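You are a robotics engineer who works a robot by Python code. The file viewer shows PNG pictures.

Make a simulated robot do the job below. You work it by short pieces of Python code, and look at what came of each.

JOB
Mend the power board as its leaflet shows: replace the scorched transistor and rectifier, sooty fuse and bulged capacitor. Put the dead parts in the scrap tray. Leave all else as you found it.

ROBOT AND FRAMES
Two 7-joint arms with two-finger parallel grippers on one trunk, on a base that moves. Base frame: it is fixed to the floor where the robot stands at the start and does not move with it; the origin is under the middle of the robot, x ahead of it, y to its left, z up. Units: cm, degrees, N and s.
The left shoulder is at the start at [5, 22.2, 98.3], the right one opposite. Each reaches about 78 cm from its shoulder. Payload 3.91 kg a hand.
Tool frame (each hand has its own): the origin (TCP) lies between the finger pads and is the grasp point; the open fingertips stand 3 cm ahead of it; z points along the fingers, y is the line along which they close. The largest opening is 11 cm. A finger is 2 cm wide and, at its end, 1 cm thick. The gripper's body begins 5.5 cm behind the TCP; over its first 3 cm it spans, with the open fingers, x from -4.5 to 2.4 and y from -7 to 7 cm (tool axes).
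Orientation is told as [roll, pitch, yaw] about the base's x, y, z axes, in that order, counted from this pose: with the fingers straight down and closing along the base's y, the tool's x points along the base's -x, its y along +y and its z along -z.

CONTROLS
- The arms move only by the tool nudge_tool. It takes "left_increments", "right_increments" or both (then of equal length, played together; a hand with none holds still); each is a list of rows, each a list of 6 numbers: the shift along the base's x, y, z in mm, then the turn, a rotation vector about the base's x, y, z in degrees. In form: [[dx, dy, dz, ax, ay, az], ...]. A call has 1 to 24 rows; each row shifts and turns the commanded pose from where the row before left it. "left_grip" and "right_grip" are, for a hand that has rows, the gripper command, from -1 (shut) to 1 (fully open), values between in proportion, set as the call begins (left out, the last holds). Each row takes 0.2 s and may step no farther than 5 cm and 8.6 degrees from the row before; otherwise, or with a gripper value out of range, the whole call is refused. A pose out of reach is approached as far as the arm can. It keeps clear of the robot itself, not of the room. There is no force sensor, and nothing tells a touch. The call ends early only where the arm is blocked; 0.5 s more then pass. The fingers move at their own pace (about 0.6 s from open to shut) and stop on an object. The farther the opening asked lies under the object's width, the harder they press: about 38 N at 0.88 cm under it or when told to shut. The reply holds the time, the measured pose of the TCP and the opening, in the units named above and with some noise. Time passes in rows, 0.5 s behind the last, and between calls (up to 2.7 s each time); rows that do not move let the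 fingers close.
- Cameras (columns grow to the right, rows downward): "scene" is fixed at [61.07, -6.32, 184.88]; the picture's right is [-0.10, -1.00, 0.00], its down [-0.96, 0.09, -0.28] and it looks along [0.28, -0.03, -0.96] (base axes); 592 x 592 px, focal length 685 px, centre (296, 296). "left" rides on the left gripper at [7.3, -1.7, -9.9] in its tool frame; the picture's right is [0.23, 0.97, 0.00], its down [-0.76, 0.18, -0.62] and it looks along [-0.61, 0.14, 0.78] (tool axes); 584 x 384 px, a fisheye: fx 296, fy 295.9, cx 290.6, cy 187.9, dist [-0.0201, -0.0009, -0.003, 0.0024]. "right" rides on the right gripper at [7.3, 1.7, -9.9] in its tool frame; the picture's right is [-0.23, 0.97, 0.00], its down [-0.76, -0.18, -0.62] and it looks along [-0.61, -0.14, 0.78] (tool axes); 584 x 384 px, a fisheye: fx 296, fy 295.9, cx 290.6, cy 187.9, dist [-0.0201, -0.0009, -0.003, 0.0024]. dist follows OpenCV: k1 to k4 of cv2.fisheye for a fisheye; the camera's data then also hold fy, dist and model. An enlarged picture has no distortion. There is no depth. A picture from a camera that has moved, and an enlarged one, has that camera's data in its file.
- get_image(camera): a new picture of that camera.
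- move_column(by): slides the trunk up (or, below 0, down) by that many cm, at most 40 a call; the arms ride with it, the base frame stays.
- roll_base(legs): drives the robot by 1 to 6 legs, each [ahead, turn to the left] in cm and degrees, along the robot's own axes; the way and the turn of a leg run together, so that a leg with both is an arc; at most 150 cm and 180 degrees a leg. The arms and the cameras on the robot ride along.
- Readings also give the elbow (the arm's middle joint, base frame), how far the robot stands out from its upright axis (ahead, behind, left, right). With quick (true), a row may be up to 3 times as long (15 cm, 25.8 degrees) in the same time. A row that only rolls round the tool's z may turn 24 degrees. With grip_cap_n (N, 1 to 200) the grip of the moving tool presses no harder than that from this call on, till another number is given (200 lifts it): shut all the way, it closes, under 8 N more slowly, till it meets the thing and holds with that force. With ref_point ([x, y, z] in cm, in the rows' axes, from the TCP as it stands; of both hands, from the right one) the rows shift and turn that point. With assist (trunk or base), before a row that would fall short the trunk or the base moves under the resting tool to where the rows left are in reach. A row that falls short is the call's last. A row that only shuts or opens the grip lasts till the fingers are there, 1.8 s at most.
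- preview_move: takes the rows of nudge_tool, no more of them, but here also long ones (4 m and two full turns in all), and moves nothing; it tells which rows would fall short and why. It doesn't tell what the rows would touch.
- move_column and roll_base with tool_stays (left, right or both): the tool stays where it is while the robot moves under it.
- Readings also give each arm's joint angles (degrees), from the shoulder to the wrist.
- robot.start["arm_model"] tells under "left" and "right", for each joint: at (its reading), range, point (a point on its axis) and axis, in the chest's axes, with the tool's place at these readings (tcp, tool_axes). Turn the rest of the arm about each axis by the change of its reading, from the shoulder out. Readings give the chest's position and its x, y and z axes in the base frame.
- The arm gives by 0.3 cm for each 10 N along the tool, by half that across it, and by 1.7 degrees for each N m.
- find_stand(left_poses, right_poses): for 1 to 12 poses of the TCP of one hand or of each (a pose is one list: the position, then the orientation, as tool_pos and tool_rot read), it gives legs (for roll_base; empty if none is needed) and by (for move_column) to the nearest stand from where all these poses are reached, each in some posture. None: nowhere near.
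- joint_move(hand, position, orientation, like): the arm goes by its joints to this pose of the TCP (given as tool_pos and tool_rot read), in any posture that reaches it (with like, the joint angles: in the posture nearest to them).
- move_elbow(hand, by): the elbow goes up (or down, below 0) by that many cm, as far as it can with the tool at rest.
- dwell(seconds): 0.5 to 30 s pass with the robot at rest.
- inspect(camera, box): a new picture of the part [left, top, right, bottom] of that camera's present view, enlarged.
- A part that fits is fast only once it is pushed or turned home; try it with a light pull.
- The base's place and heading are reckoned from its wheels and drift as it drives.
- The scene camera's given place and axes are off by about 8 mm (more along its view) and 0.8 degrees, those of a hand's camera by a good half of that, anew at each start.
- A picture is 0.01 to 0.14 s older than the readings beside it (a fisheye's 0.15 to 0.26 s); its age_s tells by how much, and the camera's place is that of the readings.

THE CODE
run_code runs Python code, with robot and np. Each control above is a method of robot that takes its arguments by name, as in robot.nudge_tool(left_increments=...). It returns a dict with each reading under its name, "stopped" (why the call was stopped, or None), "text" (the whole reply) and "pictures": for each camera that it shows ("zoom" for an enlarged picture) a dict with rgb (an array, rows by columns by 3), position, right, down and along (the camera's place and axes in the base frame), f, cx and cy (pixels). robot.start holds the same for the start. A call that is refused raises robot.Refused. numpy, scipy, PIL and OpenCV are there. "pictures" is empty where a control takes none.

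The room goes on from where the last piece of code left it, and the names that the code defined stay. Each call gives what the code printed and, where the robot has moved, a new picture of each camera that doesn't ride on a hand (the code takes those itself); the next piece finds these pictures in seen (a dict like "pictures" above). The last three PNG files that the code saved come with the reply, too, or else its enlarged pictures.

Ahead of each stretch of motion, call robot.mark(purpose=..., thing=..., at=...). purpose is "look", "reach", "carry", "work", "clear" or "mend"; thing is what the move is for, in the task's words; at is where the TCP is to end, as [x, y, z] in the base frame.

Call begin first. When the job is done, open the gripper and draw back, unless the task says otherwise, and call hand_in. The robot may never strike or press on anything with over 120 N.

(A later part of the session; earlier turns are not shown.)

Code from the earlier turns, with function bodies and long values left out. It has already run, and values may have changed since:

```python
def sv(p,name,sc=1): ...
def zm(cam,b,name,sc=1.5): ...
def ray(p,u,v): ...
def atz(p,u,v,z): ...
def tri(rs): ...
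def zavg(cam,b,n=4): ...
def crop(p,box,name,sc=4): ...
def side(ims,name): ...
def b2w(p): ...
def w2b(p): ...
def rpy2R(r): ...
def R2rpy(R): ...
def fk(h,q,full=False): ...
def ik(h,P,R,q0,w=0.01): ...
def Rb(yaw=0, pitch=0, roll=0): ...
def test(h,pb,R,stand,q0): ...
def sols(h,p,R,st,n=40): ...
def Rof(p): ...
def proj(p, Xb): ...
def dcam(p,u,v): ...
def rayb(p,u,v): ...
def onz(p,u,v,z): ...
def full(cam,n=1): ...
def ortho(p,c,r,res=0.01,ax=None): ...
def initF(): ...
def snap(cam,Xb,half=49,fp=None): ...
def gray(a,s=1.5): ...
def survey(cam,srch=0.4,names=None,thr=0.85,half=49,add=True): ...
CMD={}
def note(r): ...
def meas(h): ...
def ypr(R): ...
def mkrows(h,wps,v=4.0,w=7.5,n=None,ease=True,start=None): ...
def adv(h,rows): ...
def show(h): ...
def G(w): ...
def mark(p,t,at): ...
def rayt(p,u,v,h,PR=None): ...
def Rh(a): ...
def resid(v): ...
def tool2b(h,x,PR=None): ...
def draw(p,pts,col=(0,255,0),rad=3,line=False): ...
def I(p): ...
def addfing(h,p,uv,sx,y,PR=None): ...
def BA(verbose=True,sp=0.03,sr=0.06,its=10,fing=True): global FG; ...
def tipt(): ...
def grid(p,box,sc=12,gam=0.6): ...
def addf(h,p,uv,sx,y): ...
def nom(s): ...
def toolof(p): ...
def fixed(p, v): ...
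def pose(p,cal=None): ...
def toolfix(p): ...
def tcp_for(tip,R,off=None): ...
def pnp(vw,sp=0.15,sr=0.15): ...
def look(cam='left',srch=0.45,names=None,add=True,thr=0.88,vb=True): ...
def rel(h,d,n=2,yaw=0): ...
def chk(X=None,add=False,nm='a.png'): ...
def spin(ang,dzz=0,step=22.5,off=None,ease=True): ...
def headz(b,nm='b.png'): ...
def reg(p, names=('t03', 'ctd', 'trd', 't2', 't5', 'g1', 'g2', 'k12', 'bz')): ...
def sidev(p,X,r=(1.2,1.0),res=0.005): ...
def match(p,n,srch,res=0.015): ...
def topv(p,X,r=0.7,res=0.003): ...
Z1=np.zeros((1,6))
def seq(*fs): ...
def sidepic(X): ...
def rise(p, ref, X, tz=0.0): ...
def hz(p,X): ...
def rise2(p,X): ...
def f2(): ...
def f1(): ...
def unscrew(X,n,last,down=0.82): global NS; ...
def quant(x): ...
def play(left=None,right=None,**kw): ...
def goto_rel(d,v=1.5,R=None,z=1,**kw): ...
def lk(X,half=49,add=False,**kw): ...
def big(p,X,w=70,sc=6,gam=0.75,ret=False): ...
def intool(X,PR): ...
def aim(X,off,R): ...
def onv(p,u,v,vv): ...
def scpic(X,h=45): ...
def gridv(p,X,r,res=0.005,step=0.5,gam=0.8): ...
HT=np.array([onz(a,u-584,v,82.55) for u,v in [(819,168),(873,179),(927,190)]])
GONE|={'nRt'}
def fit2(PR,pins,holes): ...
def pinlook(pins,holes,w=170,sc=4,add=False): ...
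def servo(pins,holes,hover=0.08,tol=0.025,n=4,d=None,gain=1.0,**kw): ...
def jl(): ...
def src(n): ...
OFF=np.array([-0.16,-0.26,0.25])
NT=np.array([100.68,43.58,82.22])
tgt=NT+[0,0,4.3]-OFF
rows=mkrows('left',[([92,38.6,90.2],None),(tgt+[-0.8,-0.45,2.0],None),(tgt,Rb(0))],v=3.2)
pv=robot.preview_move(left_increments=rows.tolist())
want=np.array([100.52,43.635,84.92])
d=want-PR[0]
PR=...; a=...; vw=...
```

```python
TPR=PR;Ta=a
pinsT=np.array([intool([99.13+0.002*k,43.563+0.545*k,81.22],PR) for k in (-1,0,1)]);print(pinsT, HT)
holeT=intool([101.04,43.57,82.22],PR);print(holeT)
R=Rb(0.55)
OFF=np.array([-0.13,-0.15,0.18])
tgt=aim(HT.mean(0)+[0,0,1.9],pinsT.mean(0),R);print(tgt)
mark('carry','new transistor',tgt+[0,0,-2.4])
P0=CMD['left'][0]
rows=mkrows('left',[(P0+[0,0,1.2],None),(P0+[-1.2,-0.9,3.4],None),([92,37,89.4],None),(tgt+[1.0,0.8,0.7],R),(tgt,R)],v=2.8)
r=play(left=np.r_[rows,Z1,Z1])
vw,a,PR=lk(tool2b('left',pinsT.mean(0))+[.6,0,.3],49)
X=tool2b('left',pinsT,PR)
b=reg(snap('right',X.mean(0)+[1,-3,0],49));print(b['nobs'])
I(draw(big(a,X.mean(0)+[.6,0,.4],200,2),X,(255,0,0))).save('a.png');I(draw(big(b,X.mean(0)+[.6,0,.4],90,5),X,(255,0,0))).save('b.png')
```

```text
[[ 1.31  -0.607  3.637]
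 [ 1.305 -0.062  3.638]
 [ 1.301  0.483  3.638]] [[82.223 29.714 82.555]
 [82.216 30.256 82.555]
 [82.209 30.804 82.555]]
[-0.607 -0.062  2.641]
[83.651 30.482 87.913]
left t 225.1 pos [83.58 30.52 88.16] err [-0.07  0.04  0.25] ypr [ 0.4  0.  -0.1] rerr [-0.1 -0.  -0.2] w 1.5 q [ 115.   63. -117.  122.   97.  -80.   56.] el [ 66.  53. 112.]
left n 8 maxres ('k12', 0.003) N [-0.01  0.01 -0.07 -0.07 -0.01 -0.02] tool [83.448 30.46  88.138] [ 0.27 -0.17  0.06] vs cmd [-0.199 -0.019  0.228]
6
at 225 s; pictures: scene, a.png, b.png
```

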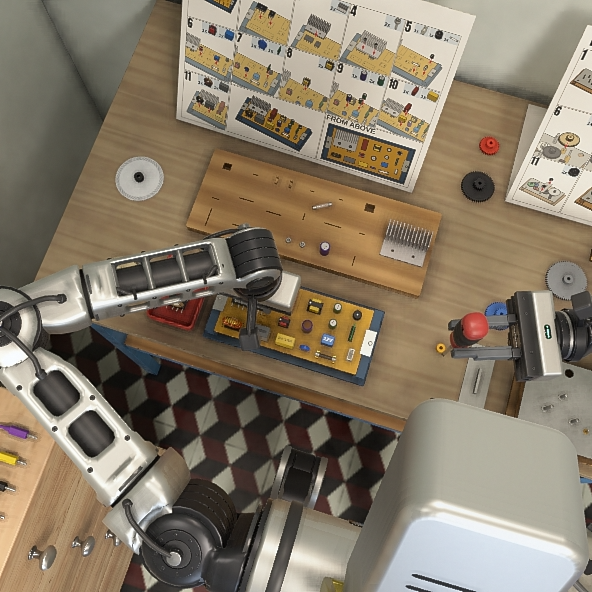

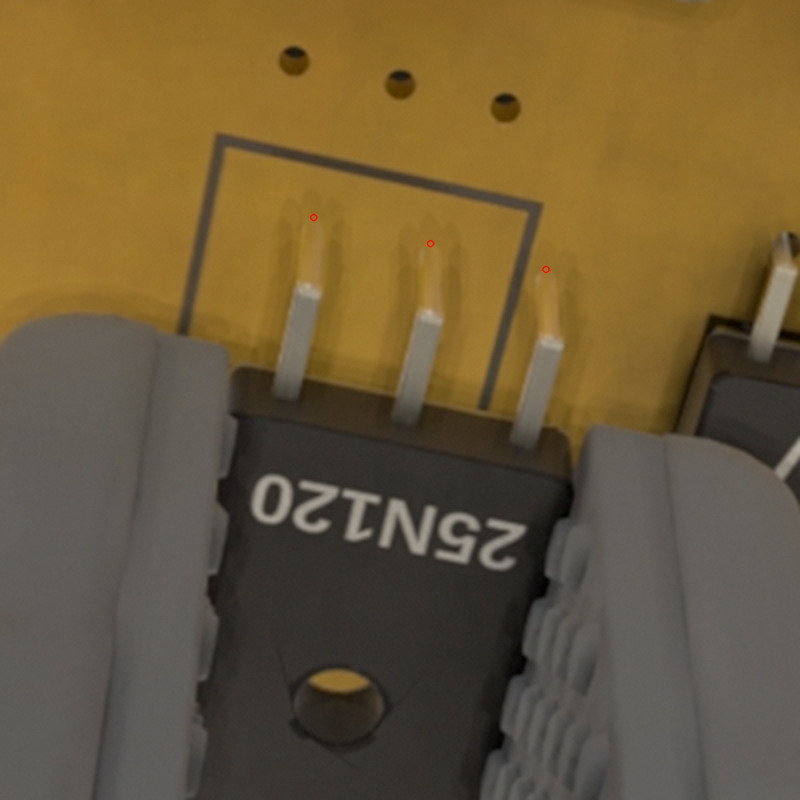

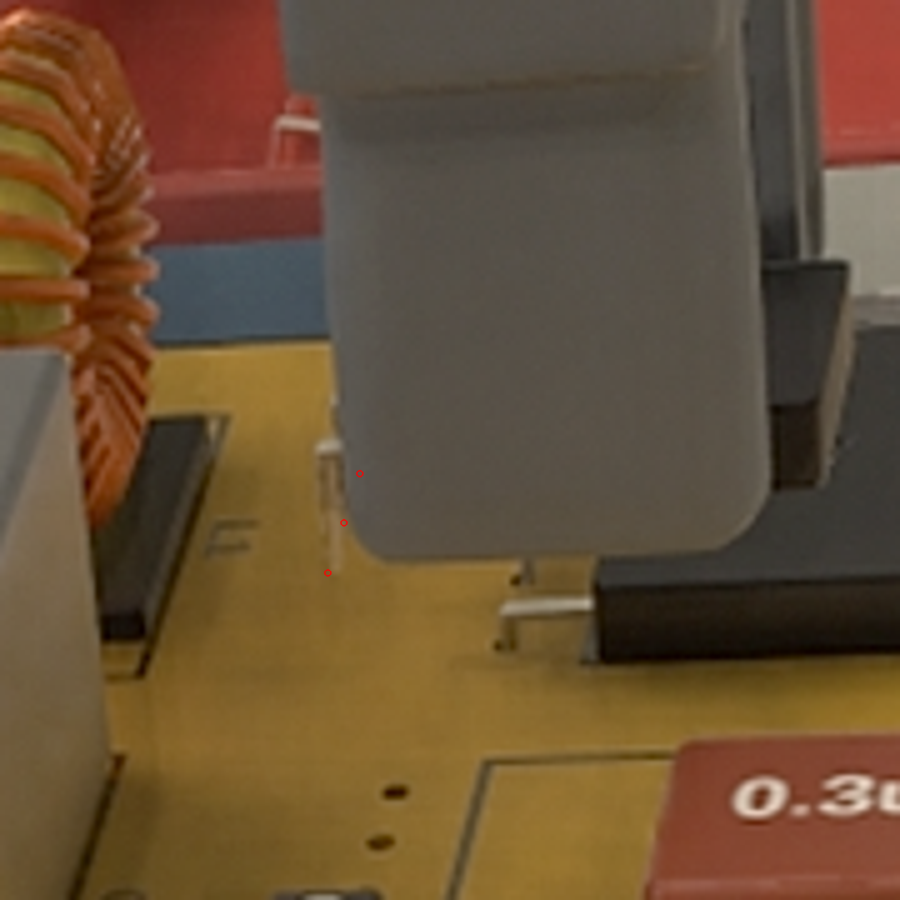

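```python
def avgsnap(cam,X,half=49,n=4):
    fp=full(cam);ps=[snap(cam,X,half,fp) for _ in range(n)];p=dict(ps[0]);p['rgb']=np.mean([q['rgb'].astype(float) for q in ps],0).round().astype(np.uint8);return p
def stretch(q,lo=1,hi=99.5):
    a_=q['rgb'].astype(float);l=np.percentile(a_,lo,axis=(0,1));h=np.percentile(a_,hi,axis=(0,1));q=dict(q);q['rgb']=np.clip((a_-l)/(h-l)*255,0,255).astype(np.uint8);return q
a2=fixed(avgsnap('left',X.mean(0)+[.3,0,.2],49,6),vw)
# keep same nominal pose as the PnP picture
for k in ['position','right','down','along']: a2[k]=a[k]
q=big(a2,X.mean(0)+[0,0,.25],85,6)
q=stretch(q)
I(draw(q,np.r_[X,X+[0,0,.75]],(255,0,0),4)).save('a.png')
print(proj(q,X))
# difference of tool-frame appearance
oa=ortho(a,tool2b('left',holeT,PR)+[-.7,0,0],(1.6,1.2),0.004);ob=ortho(Ta,tool2b('left',holeT,TPR)+[-.7,0,0],(1.6,1.2),0.004)
side([I(oa),I(ob)],'b.png')
```

```text
[[164.849 365.367]
 [510.636 442.713]
 [852.821 519.254]]
at 225 s; pictures: a.png, b.png
```

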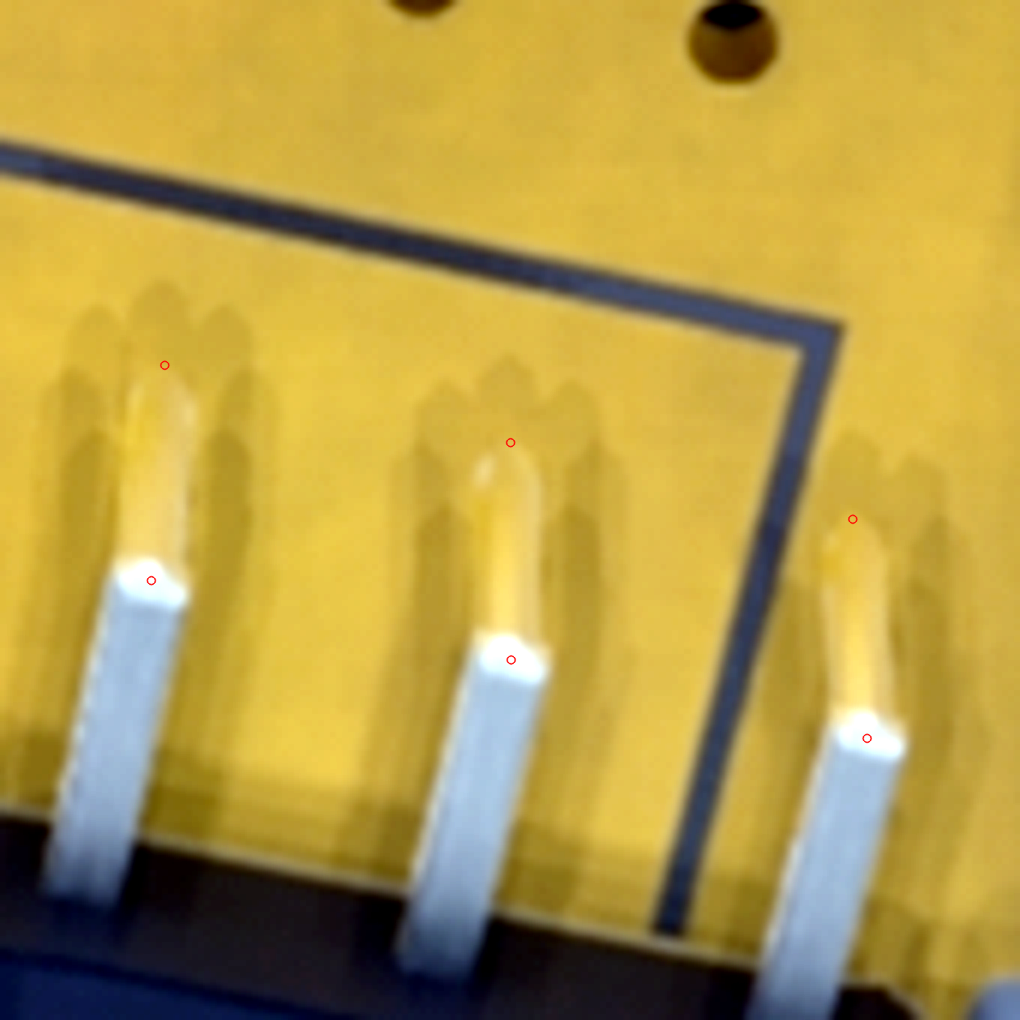

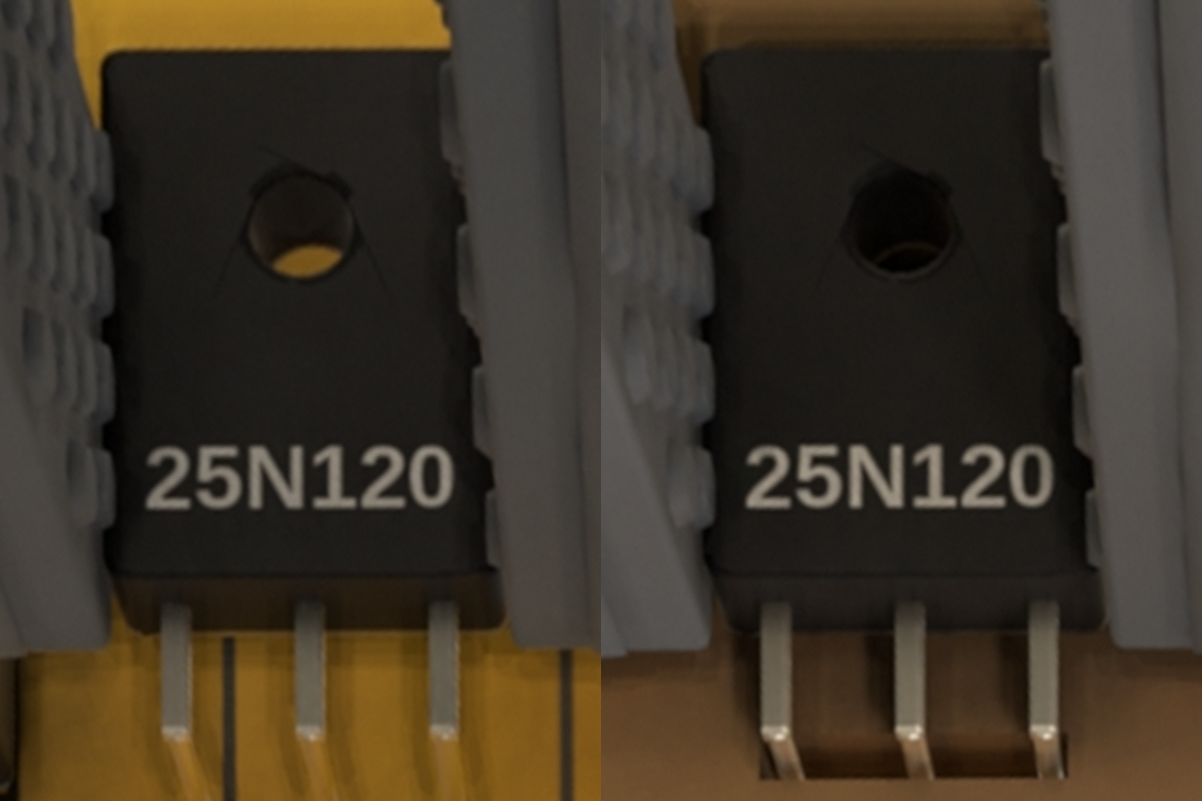

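```python
d,yaw=fit2(PR,pinsT,HT);print(d,yaw)
mv=d+[0,0,0.16]
r=play(left=np.r_[rel('left',mv*[1,1,.6],1,yaw=yaw),rel('left',mv*[0,0,.3],1),rel('left',mv*[0,0,.1],1),Z1,Z1],quiet=True)
a,PR,d,yaw=pinlook(pinsT,HT,w=130,sc=4)
```

```text
[ 0.062 -0.138 -1.941] 0.908052100698031
left n 9 maxres ('t5', 0.004) N [ 0.04 -0.09 -0.05 -0.05 -0.05  0.01] tool [83.525 30.251 86.242] [ 1.31 -0.13  0.05] vs cmd [-0.18  -0.09   0.112]
to go [-0.014  0.095 -0.046] yaw -0.13
at 226 s; pictures: scene, a.png
```

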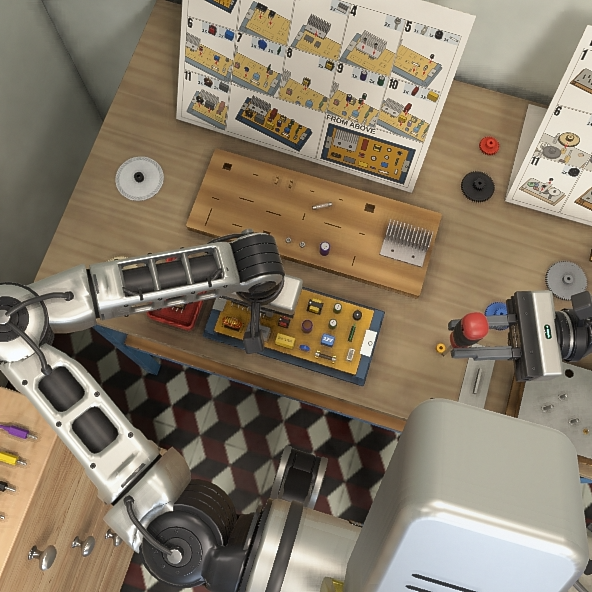

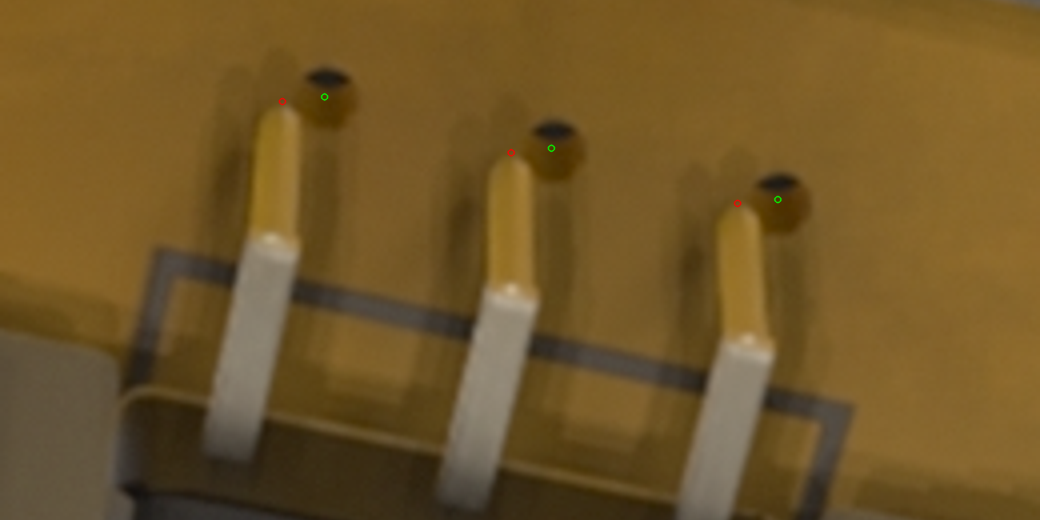

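```python
pinsT=np.array([intool([99.13-0.002*k,43.563+0.545*k,81.22],TPR) for k in (-1,0,1)])
HT2=np.array([[82.216-0.004*k,30.258+0.545*k,82.555] for k in (-1,0,1)])
r=play(left=np.r_[rel('left',[-0.01,0.075,0.0],1,yaw=-0.8),Z1,Z1],quiet=True)
a,PR,d,yaw=pinlook(pinsT,HT2,w=130,sc=4)
print(tool2b('left',holeT,PR))
```

```text
left n 9 maxres ('t03', 0.003) N [ 0.06 -0.09 -0.07  0.04  0.03  0.03] tool [83.495 30.331 86.24 ] [ 0.7  -0.15  0.  ] vs cmd [-0.201 -0.082  0.11 ]
to go [ 0.016  0.004 -0.044] yaw -0.26
[84.109 30.278 83.601]
at 227 s; pictures: scene, a.png
```

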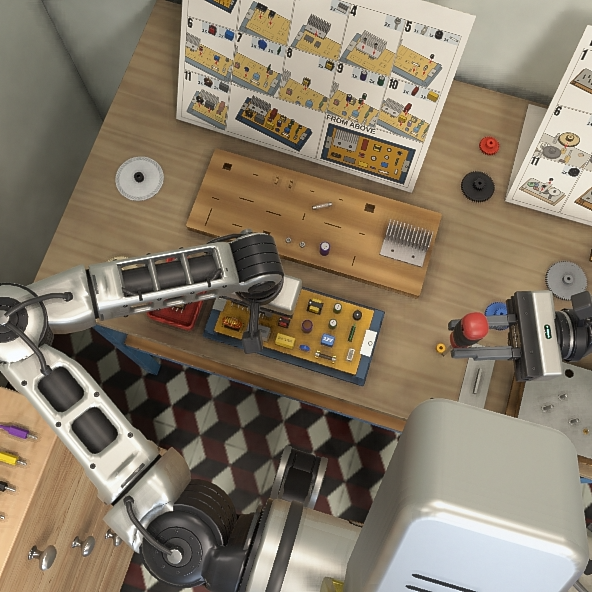

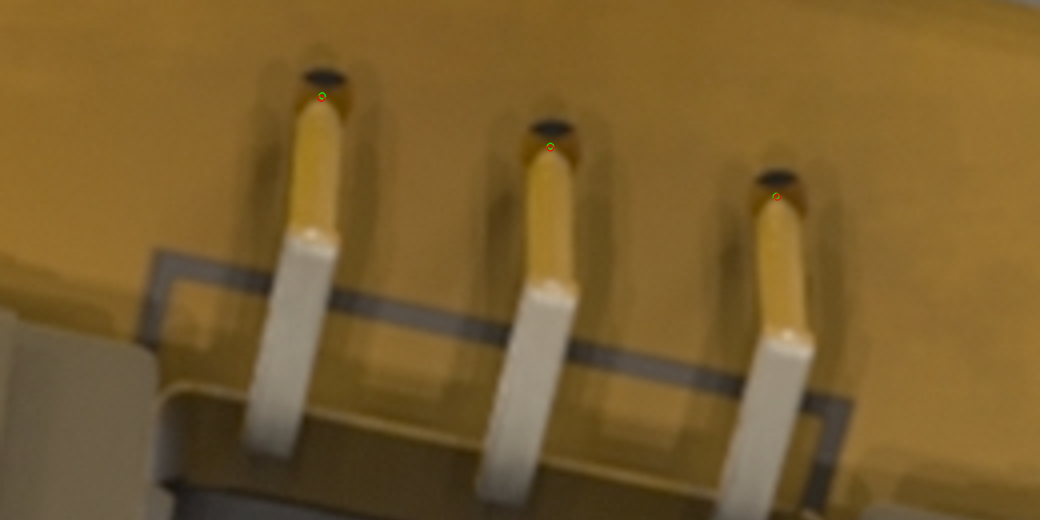

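```python
mark('work','new transistor',[83.5,30.33,85.7])
r=play(left=np.r_[rel('left',[0,0,-0.35],1),Z1,Z1],quiet=True)
a,PR,d,yaw=pinlook(pinsT,HT2,w=200,sc=3)
print(tool2b('left',holeT,PR))
I(a).save('b.png')
```

```text
left n 9 maxres ('t03', 0.003) N [-0.06 -0.16 -0.02 -0.01  0.09 -0.04] tool [83.487 30.35  85.907] [ 0.75 -0.09  0.03] vs cmd [-0.209 -0.064  0.127]
to go [ 0.027 -0.015  0.288] yaw -0.31
[84.099 30.298 83.267]
at 228 s; pictures: scene, a.png, b.png
```

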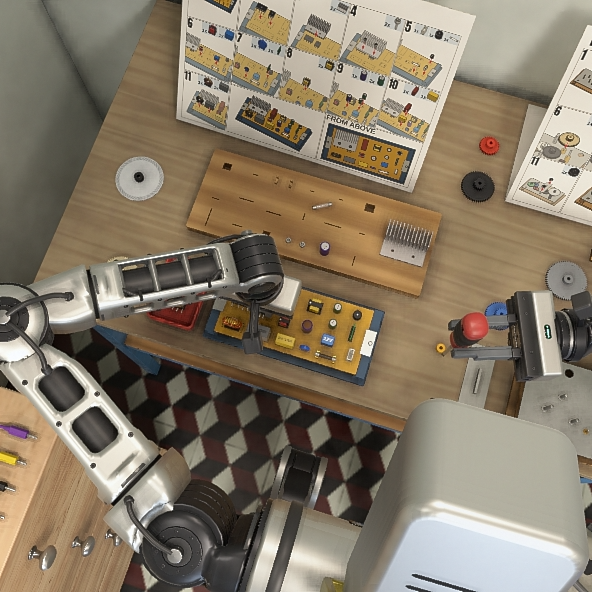

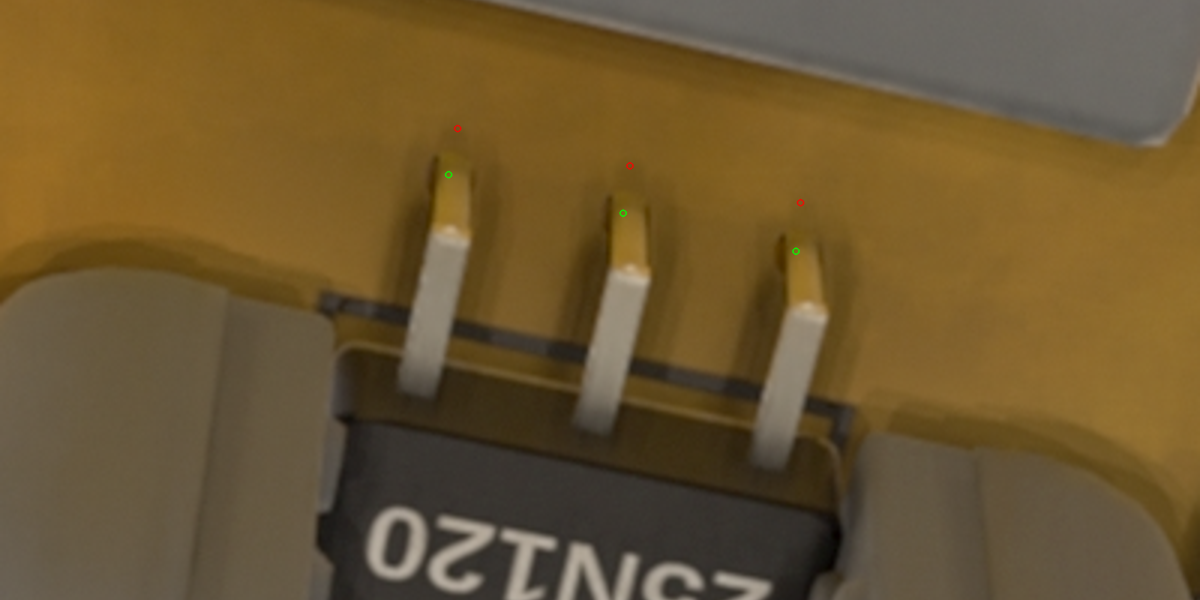

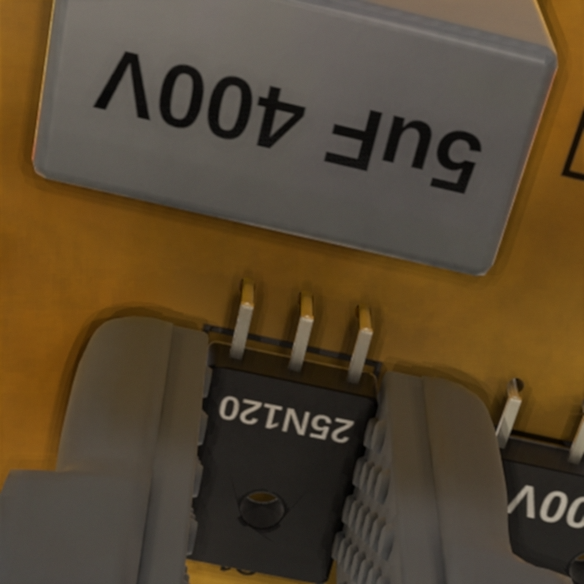

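```python
r=play(left=np.r_[rel('left',[0.01,-0.01,-0.46],1),Z1,Z1],quiet=True)
a,PR,d,yaw=pinlook(pinsT,HT2,w=200,sc=3)
print(tool2b('left',holeT,PR))
gridv(a,np.array([83.6,30.9,83.055]),(2.0,2.4),0.005).save('b.png')
```

```text
left n 9 maxres ('ctd', 0.005) N [ 0.05 -0.01 -0.11 -0.11  0.06  0.14] tool [83.516 30.302 85.678] [ 0.75 -0.18  0.07] vs cmd [-0.194 -0.107  0.358]
to go [-0.006  0.03   0.519] yaw -0.3
[84.131 30.252 83.038]
at 228 s; pictures: scene, a.png, b.png
```

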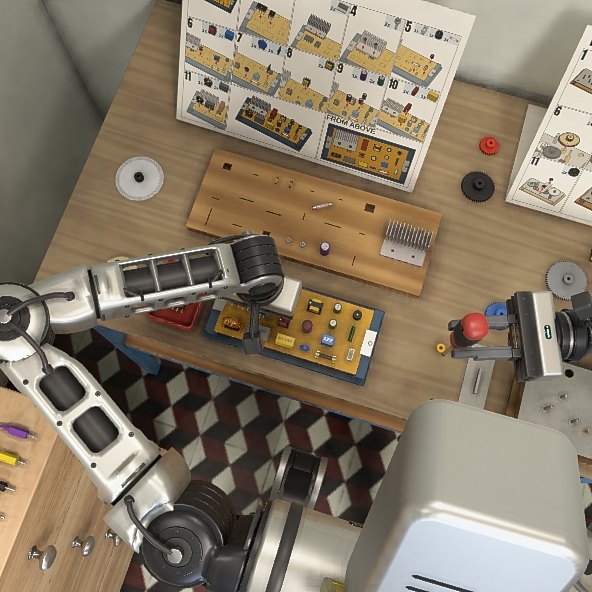

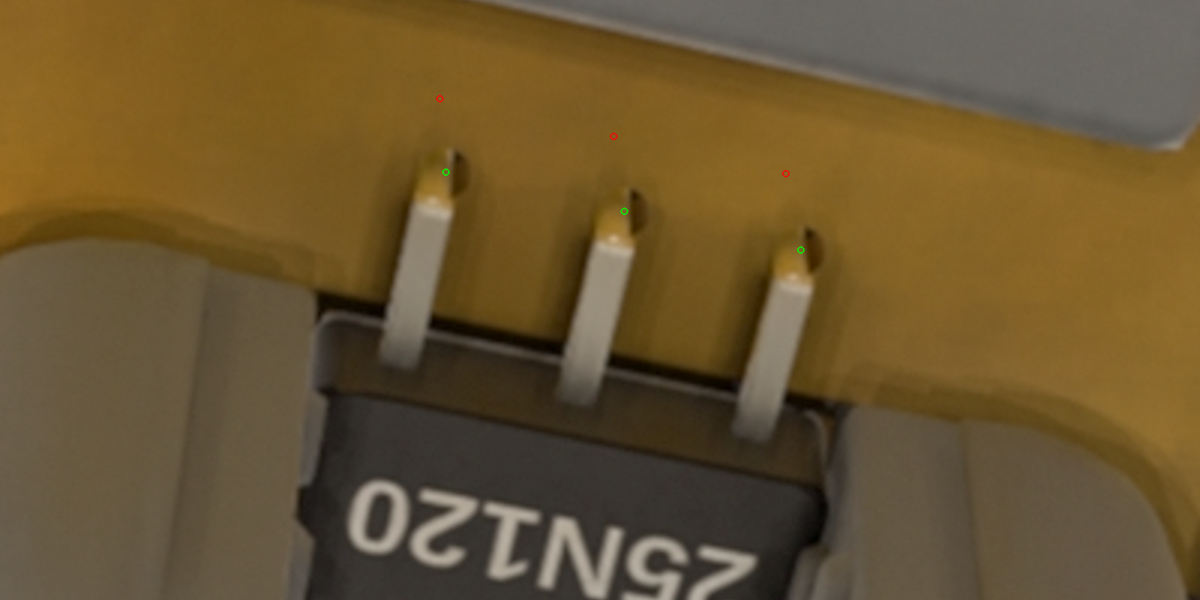

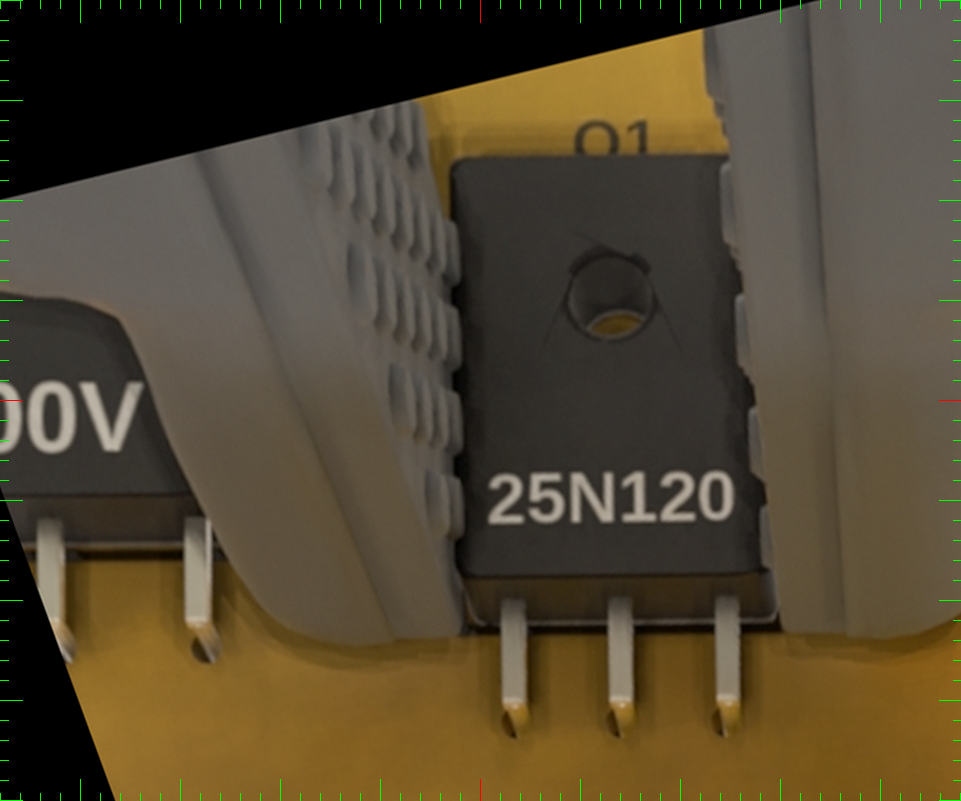

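```python
r=play(left=np.r_[rel('left',[0.0,0.05,0.16],1),Z1,Z1],quiet=True)
a,PR,d,yaw=pinlook(pinsT,HT2,w=200,sc=3)
print(tool2b('left',holeT,PR))
gridv(a,np.array([83.6,30.9,83.055]),(2.0,2.4),0.005).save('b.png')
```

```text
left n 9 maxres ('t2', 0.002) N [-0.08  0.    0.01 -0.08 -0.06 -0.06] tool [83.547 30.318 85.69 ] [ 0.72  0.03 -0.01] vs cmd [-0.162 -0.144  0.21 ]
to go [-0.024  0.019  0.502] yaw -0.28
[84.153 30.264 83.049]
at 229 s; pictures: scene, a.png, b.png
```

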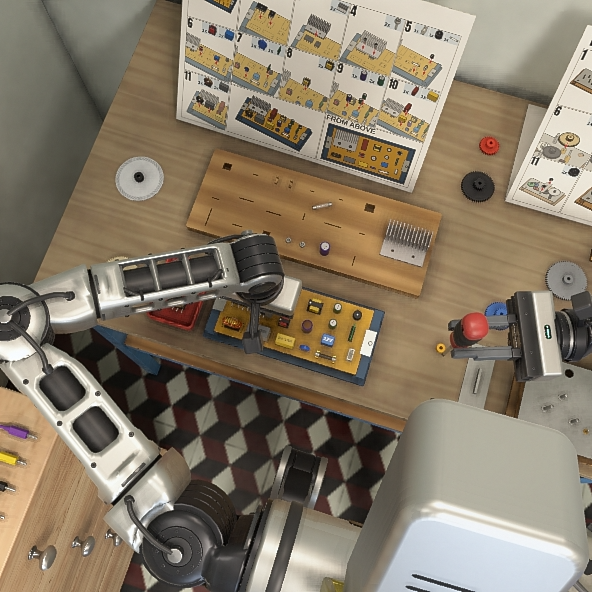

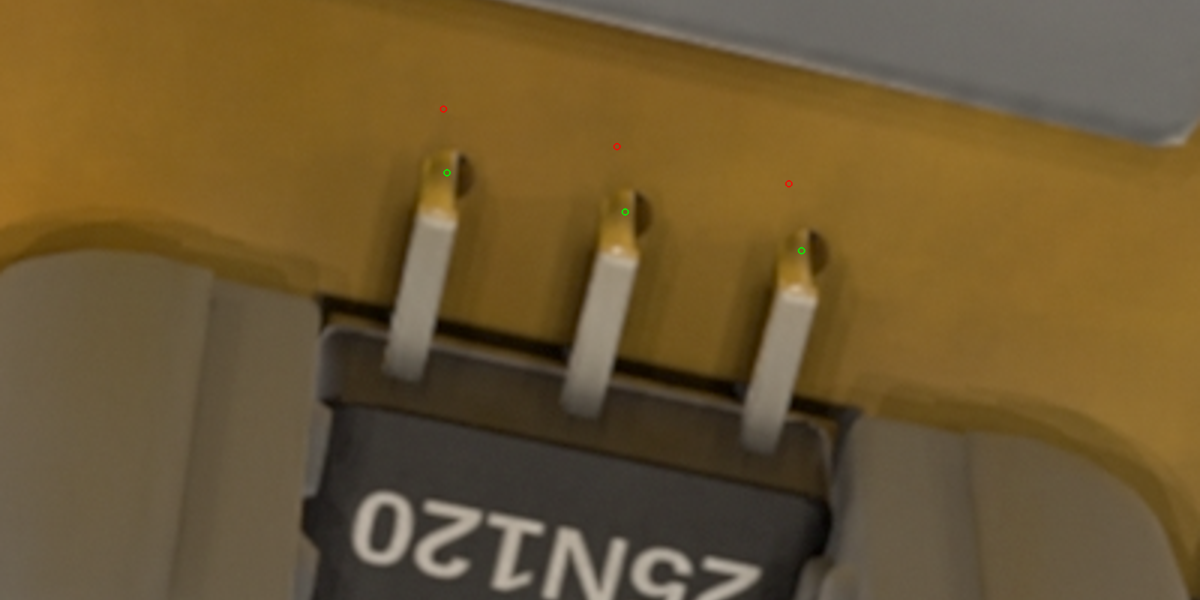

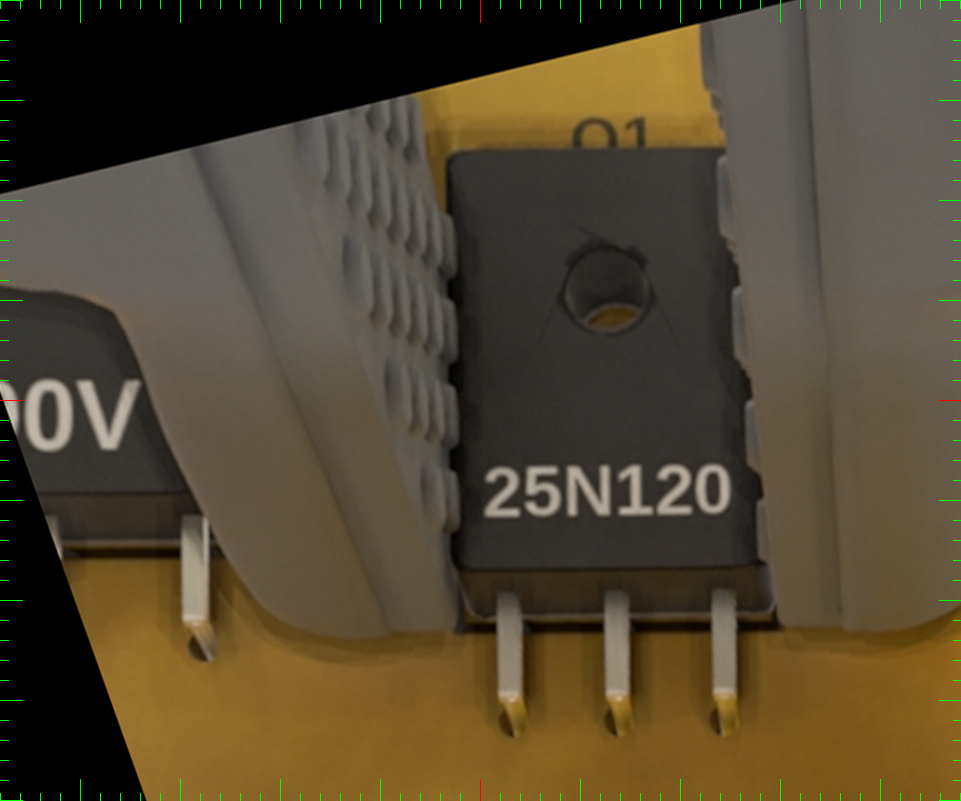

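```python
mark('clear','new transistor',[84,30,89.5])
r=play(left=np.r_[rel('left',[0.0,-0.13,0.06],1),Z1,Z1],lg=G(1.85),quiet=False)
a,PR,d,yaw=pinlook(pinsT,HT2,w=200,sc=3)
gridv(a,np.array([83.6,30.9,83.055]),(2.0,2.4),0.005).save('b.png')
```

```text
left t 229.7 pos [83.76 30.27 85.85] err [ 0.05 -0.06  0.31] ypr [0.7 0.  0. ] rerr [ 0. -0.  0.] w 1.9 q [ 112.   61. -119.  122.   94.  -76.   57.] el [ 67.  53. 112.]
left n 9 maxres ('t5', 0.003) N [ 0.05 -0.08 -0.12 -0.08 -0.07 -0.01] tool [83.642 30.216 85.728] [ 0.73  0.01 -0.05] vs cmd [-0.067 -0.116  0.188]
to go [-0.121  0.124  0.464] yaw -0.29
at 230 s; pictures: scene, a.png, b.png
```

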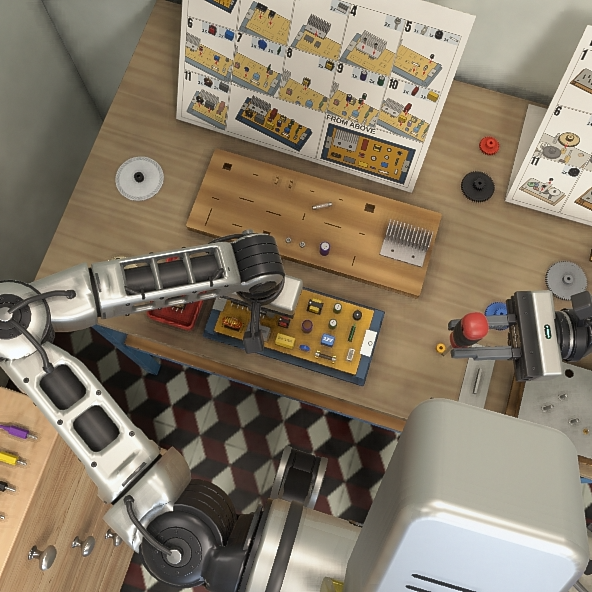

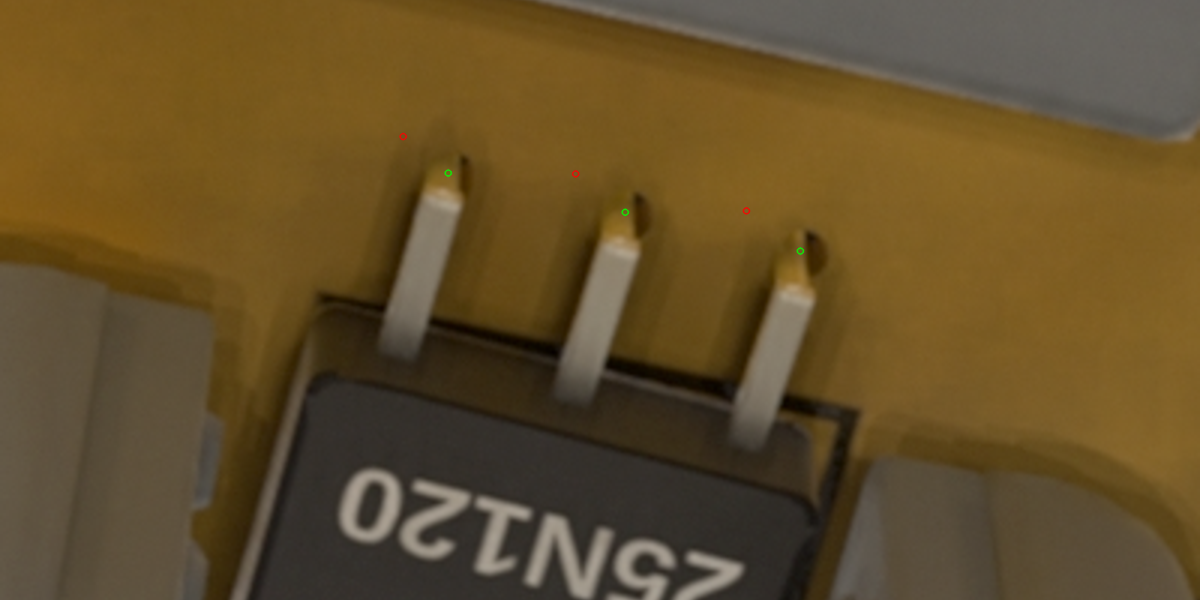

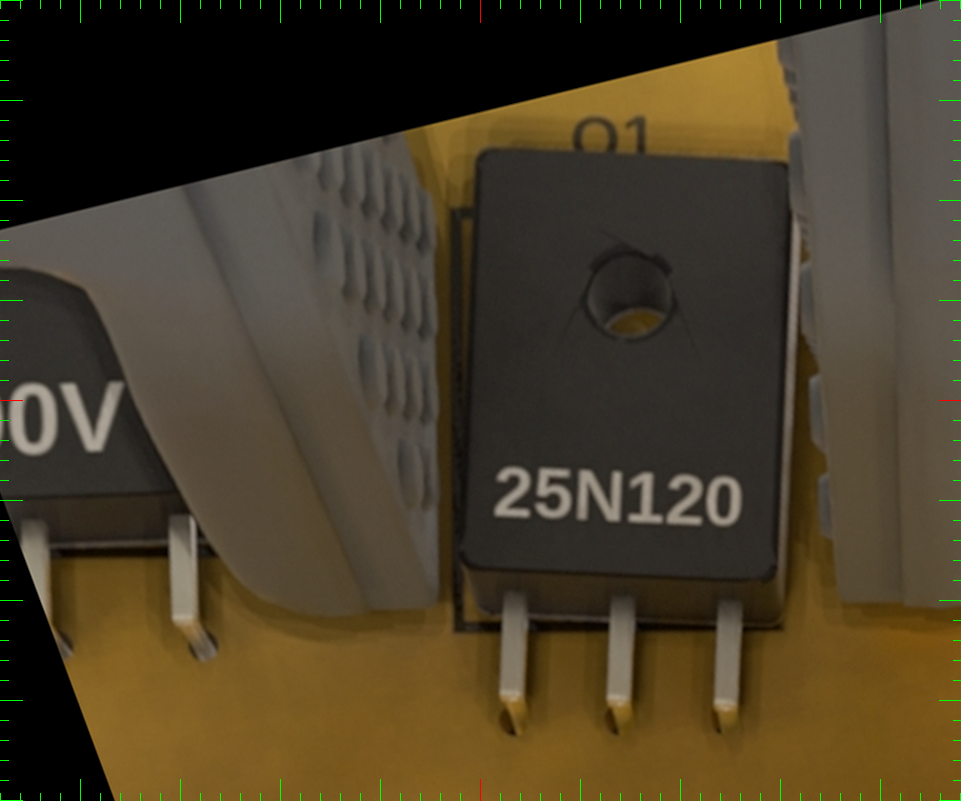

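```python
r=play(left=np.r_[rel('left',[0.0,-0.05,0.0],1),rel('left',[0,0,0.5],1),rel('left',[0,0,0.5],1),Z1,Z1],quiet=False)
vw,a,PR=lk(np.array([83.6,31.9,83]),66)
gridv(a,np.array([83.8,32.0,83.055]),(2.2,3.6),0.006).save('b.png');I(a).save('a.png')
```

```text
left t 230.8 pos [83.74 30.31 86.84] err [0.03 0.03 0.3 ] ypr [0.7 0.1 0. ] rerr [-0.   0.1  0. ] w 1.9 q [ 113.   62. -118.  122.   95.  -78.   57.] el [ 66.  53. 112.]
left n 8 maxres ('t03', 0.003) N [ 0.   -0.02 -0.1   0.01 -0.   -0.02] tool [83.639 30.266 86.737] [ 0.73 -0.   -0.02] vs cmd [-0.071 -0.012  0.197]
at 231 s; pictures: scene, b.png, a.png
```

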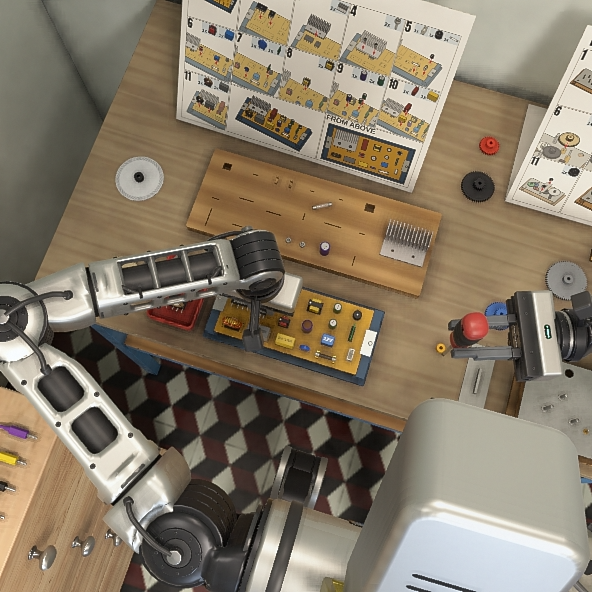

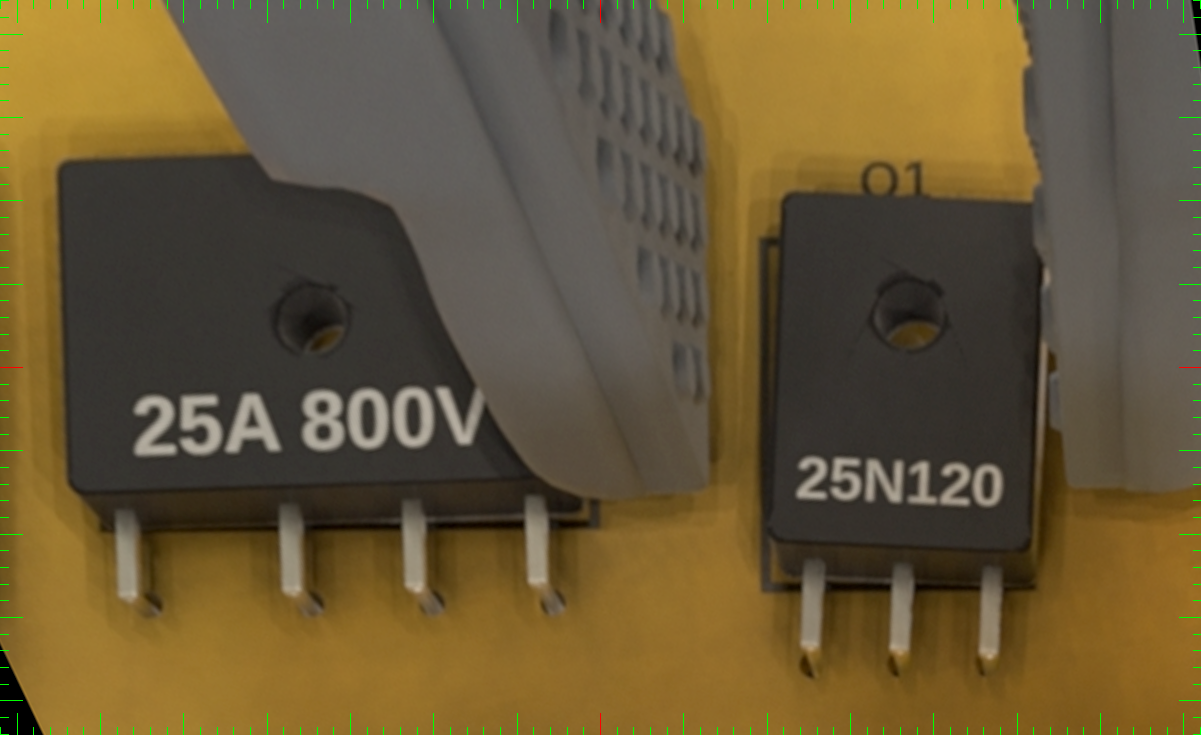

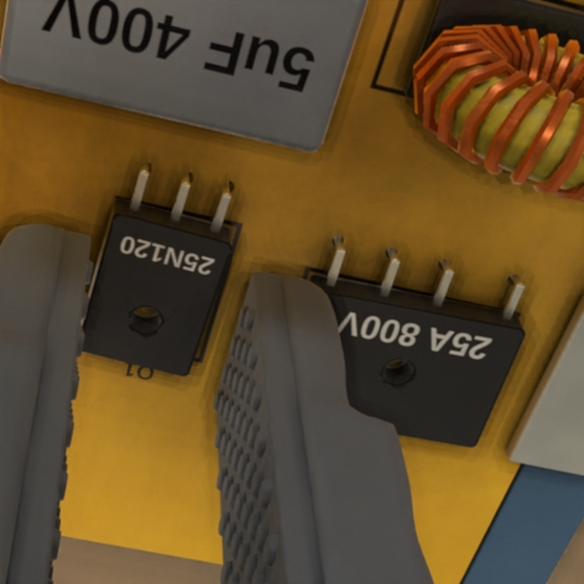

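```python
mark('mend','transistor and rectifier',[84.0,32.38,85.9])
want=np.array([84.0,32.38,86.22]);d=want-PR[0]+[0.03,0.05,0.03]
play(left=rel('left',[d[0],d[1],0],2,yaw=-0.28),quiet=True)
r=play(left=np.r_[rel('left',[0,0,d[2]],1),Z1,Z1],lg=G(6.4))
vw,a,PR=lk(np.array([83.6,32.3,83]),80)
print(want-PR[0])
gridv(a,np.array([83.8,32.3,83.055]),(2.2,4.2),0.007).save('b.png');I(a).save('a.png')
```

```text
left t 232.3 pos [84.02 32.42 86.31] err [-0.08 -0.03  0.26] ypr [0.2 0.1 0. ] rerr [ 0.   0.1 -0.2] w 6.34 q [ 112.   65. -119.  120.   94.  -78.   52.] el [ 65.  53. 111.]
left n 7 maxres ('ctd', 0.003) N [ 0.03 -0.09  0.11 -0.03  0.1  -0.  ] tool [83.977 32.402 86.223] [ 0.17  0.03 -0.08] vs cmd [-0.128 -0.043  0.173]
[ 0.023 -0.022 -0.003]
at 232 s; pictures: scene, b.png, a.png
```

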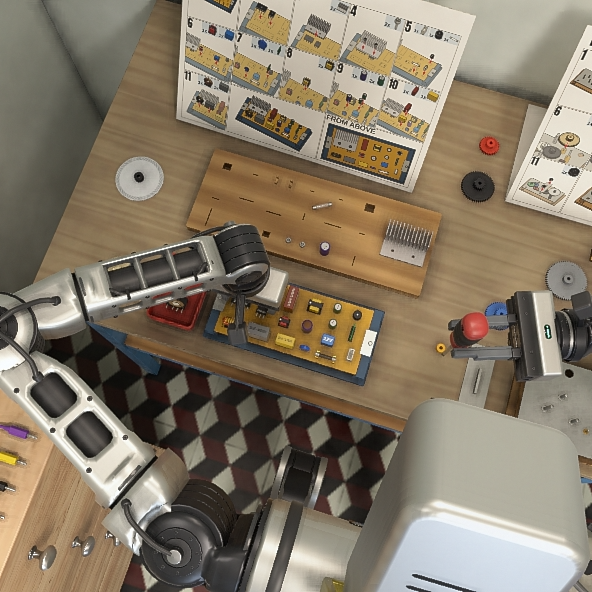

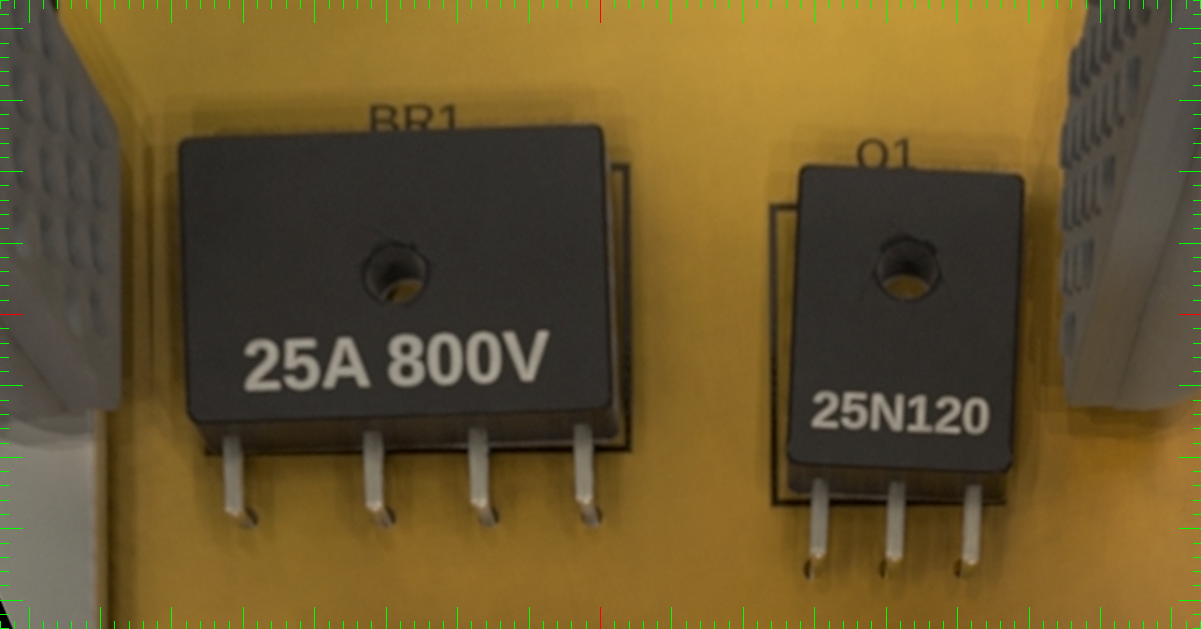

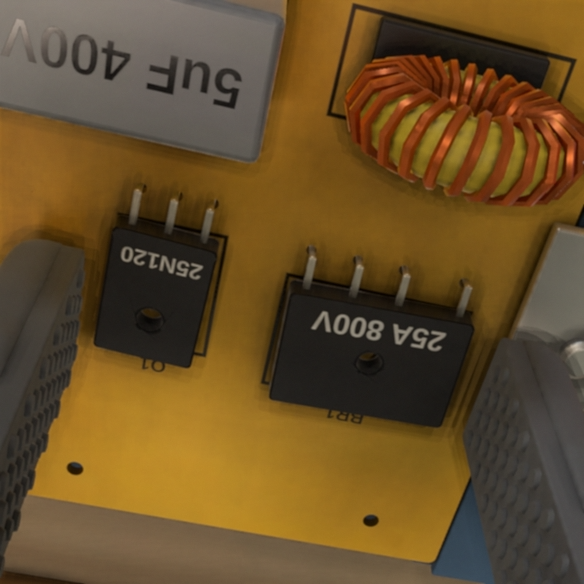

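```python
print('clamp screw',onz(a,565,360,82.9))
r=play(left=np.r_[rel('left',[0,0,-0.33],1,yaw=0.2),Z1,Z1],quiet=True)
vw,a,PR=lk(np.array([83.6,32.3,83]),80)
gridv(a,np.array([83.8,32.3,PR[0][2]-3]),(2.2,4.2),0.007).save('b.png')
```

```text
clamp screw [83.372 36.877 82.9  ]
left n 7 maxres ('trd', 0.003) N [ 0.07  0.02 -0.14 -0.07  0.02 -0.01] tool [83.936 32.514 85.955] [ 0.2   0.06 -0.05] vs cmd [-0.169  0.069  0.235]
at 233 s; pictures: scene, b.png
```

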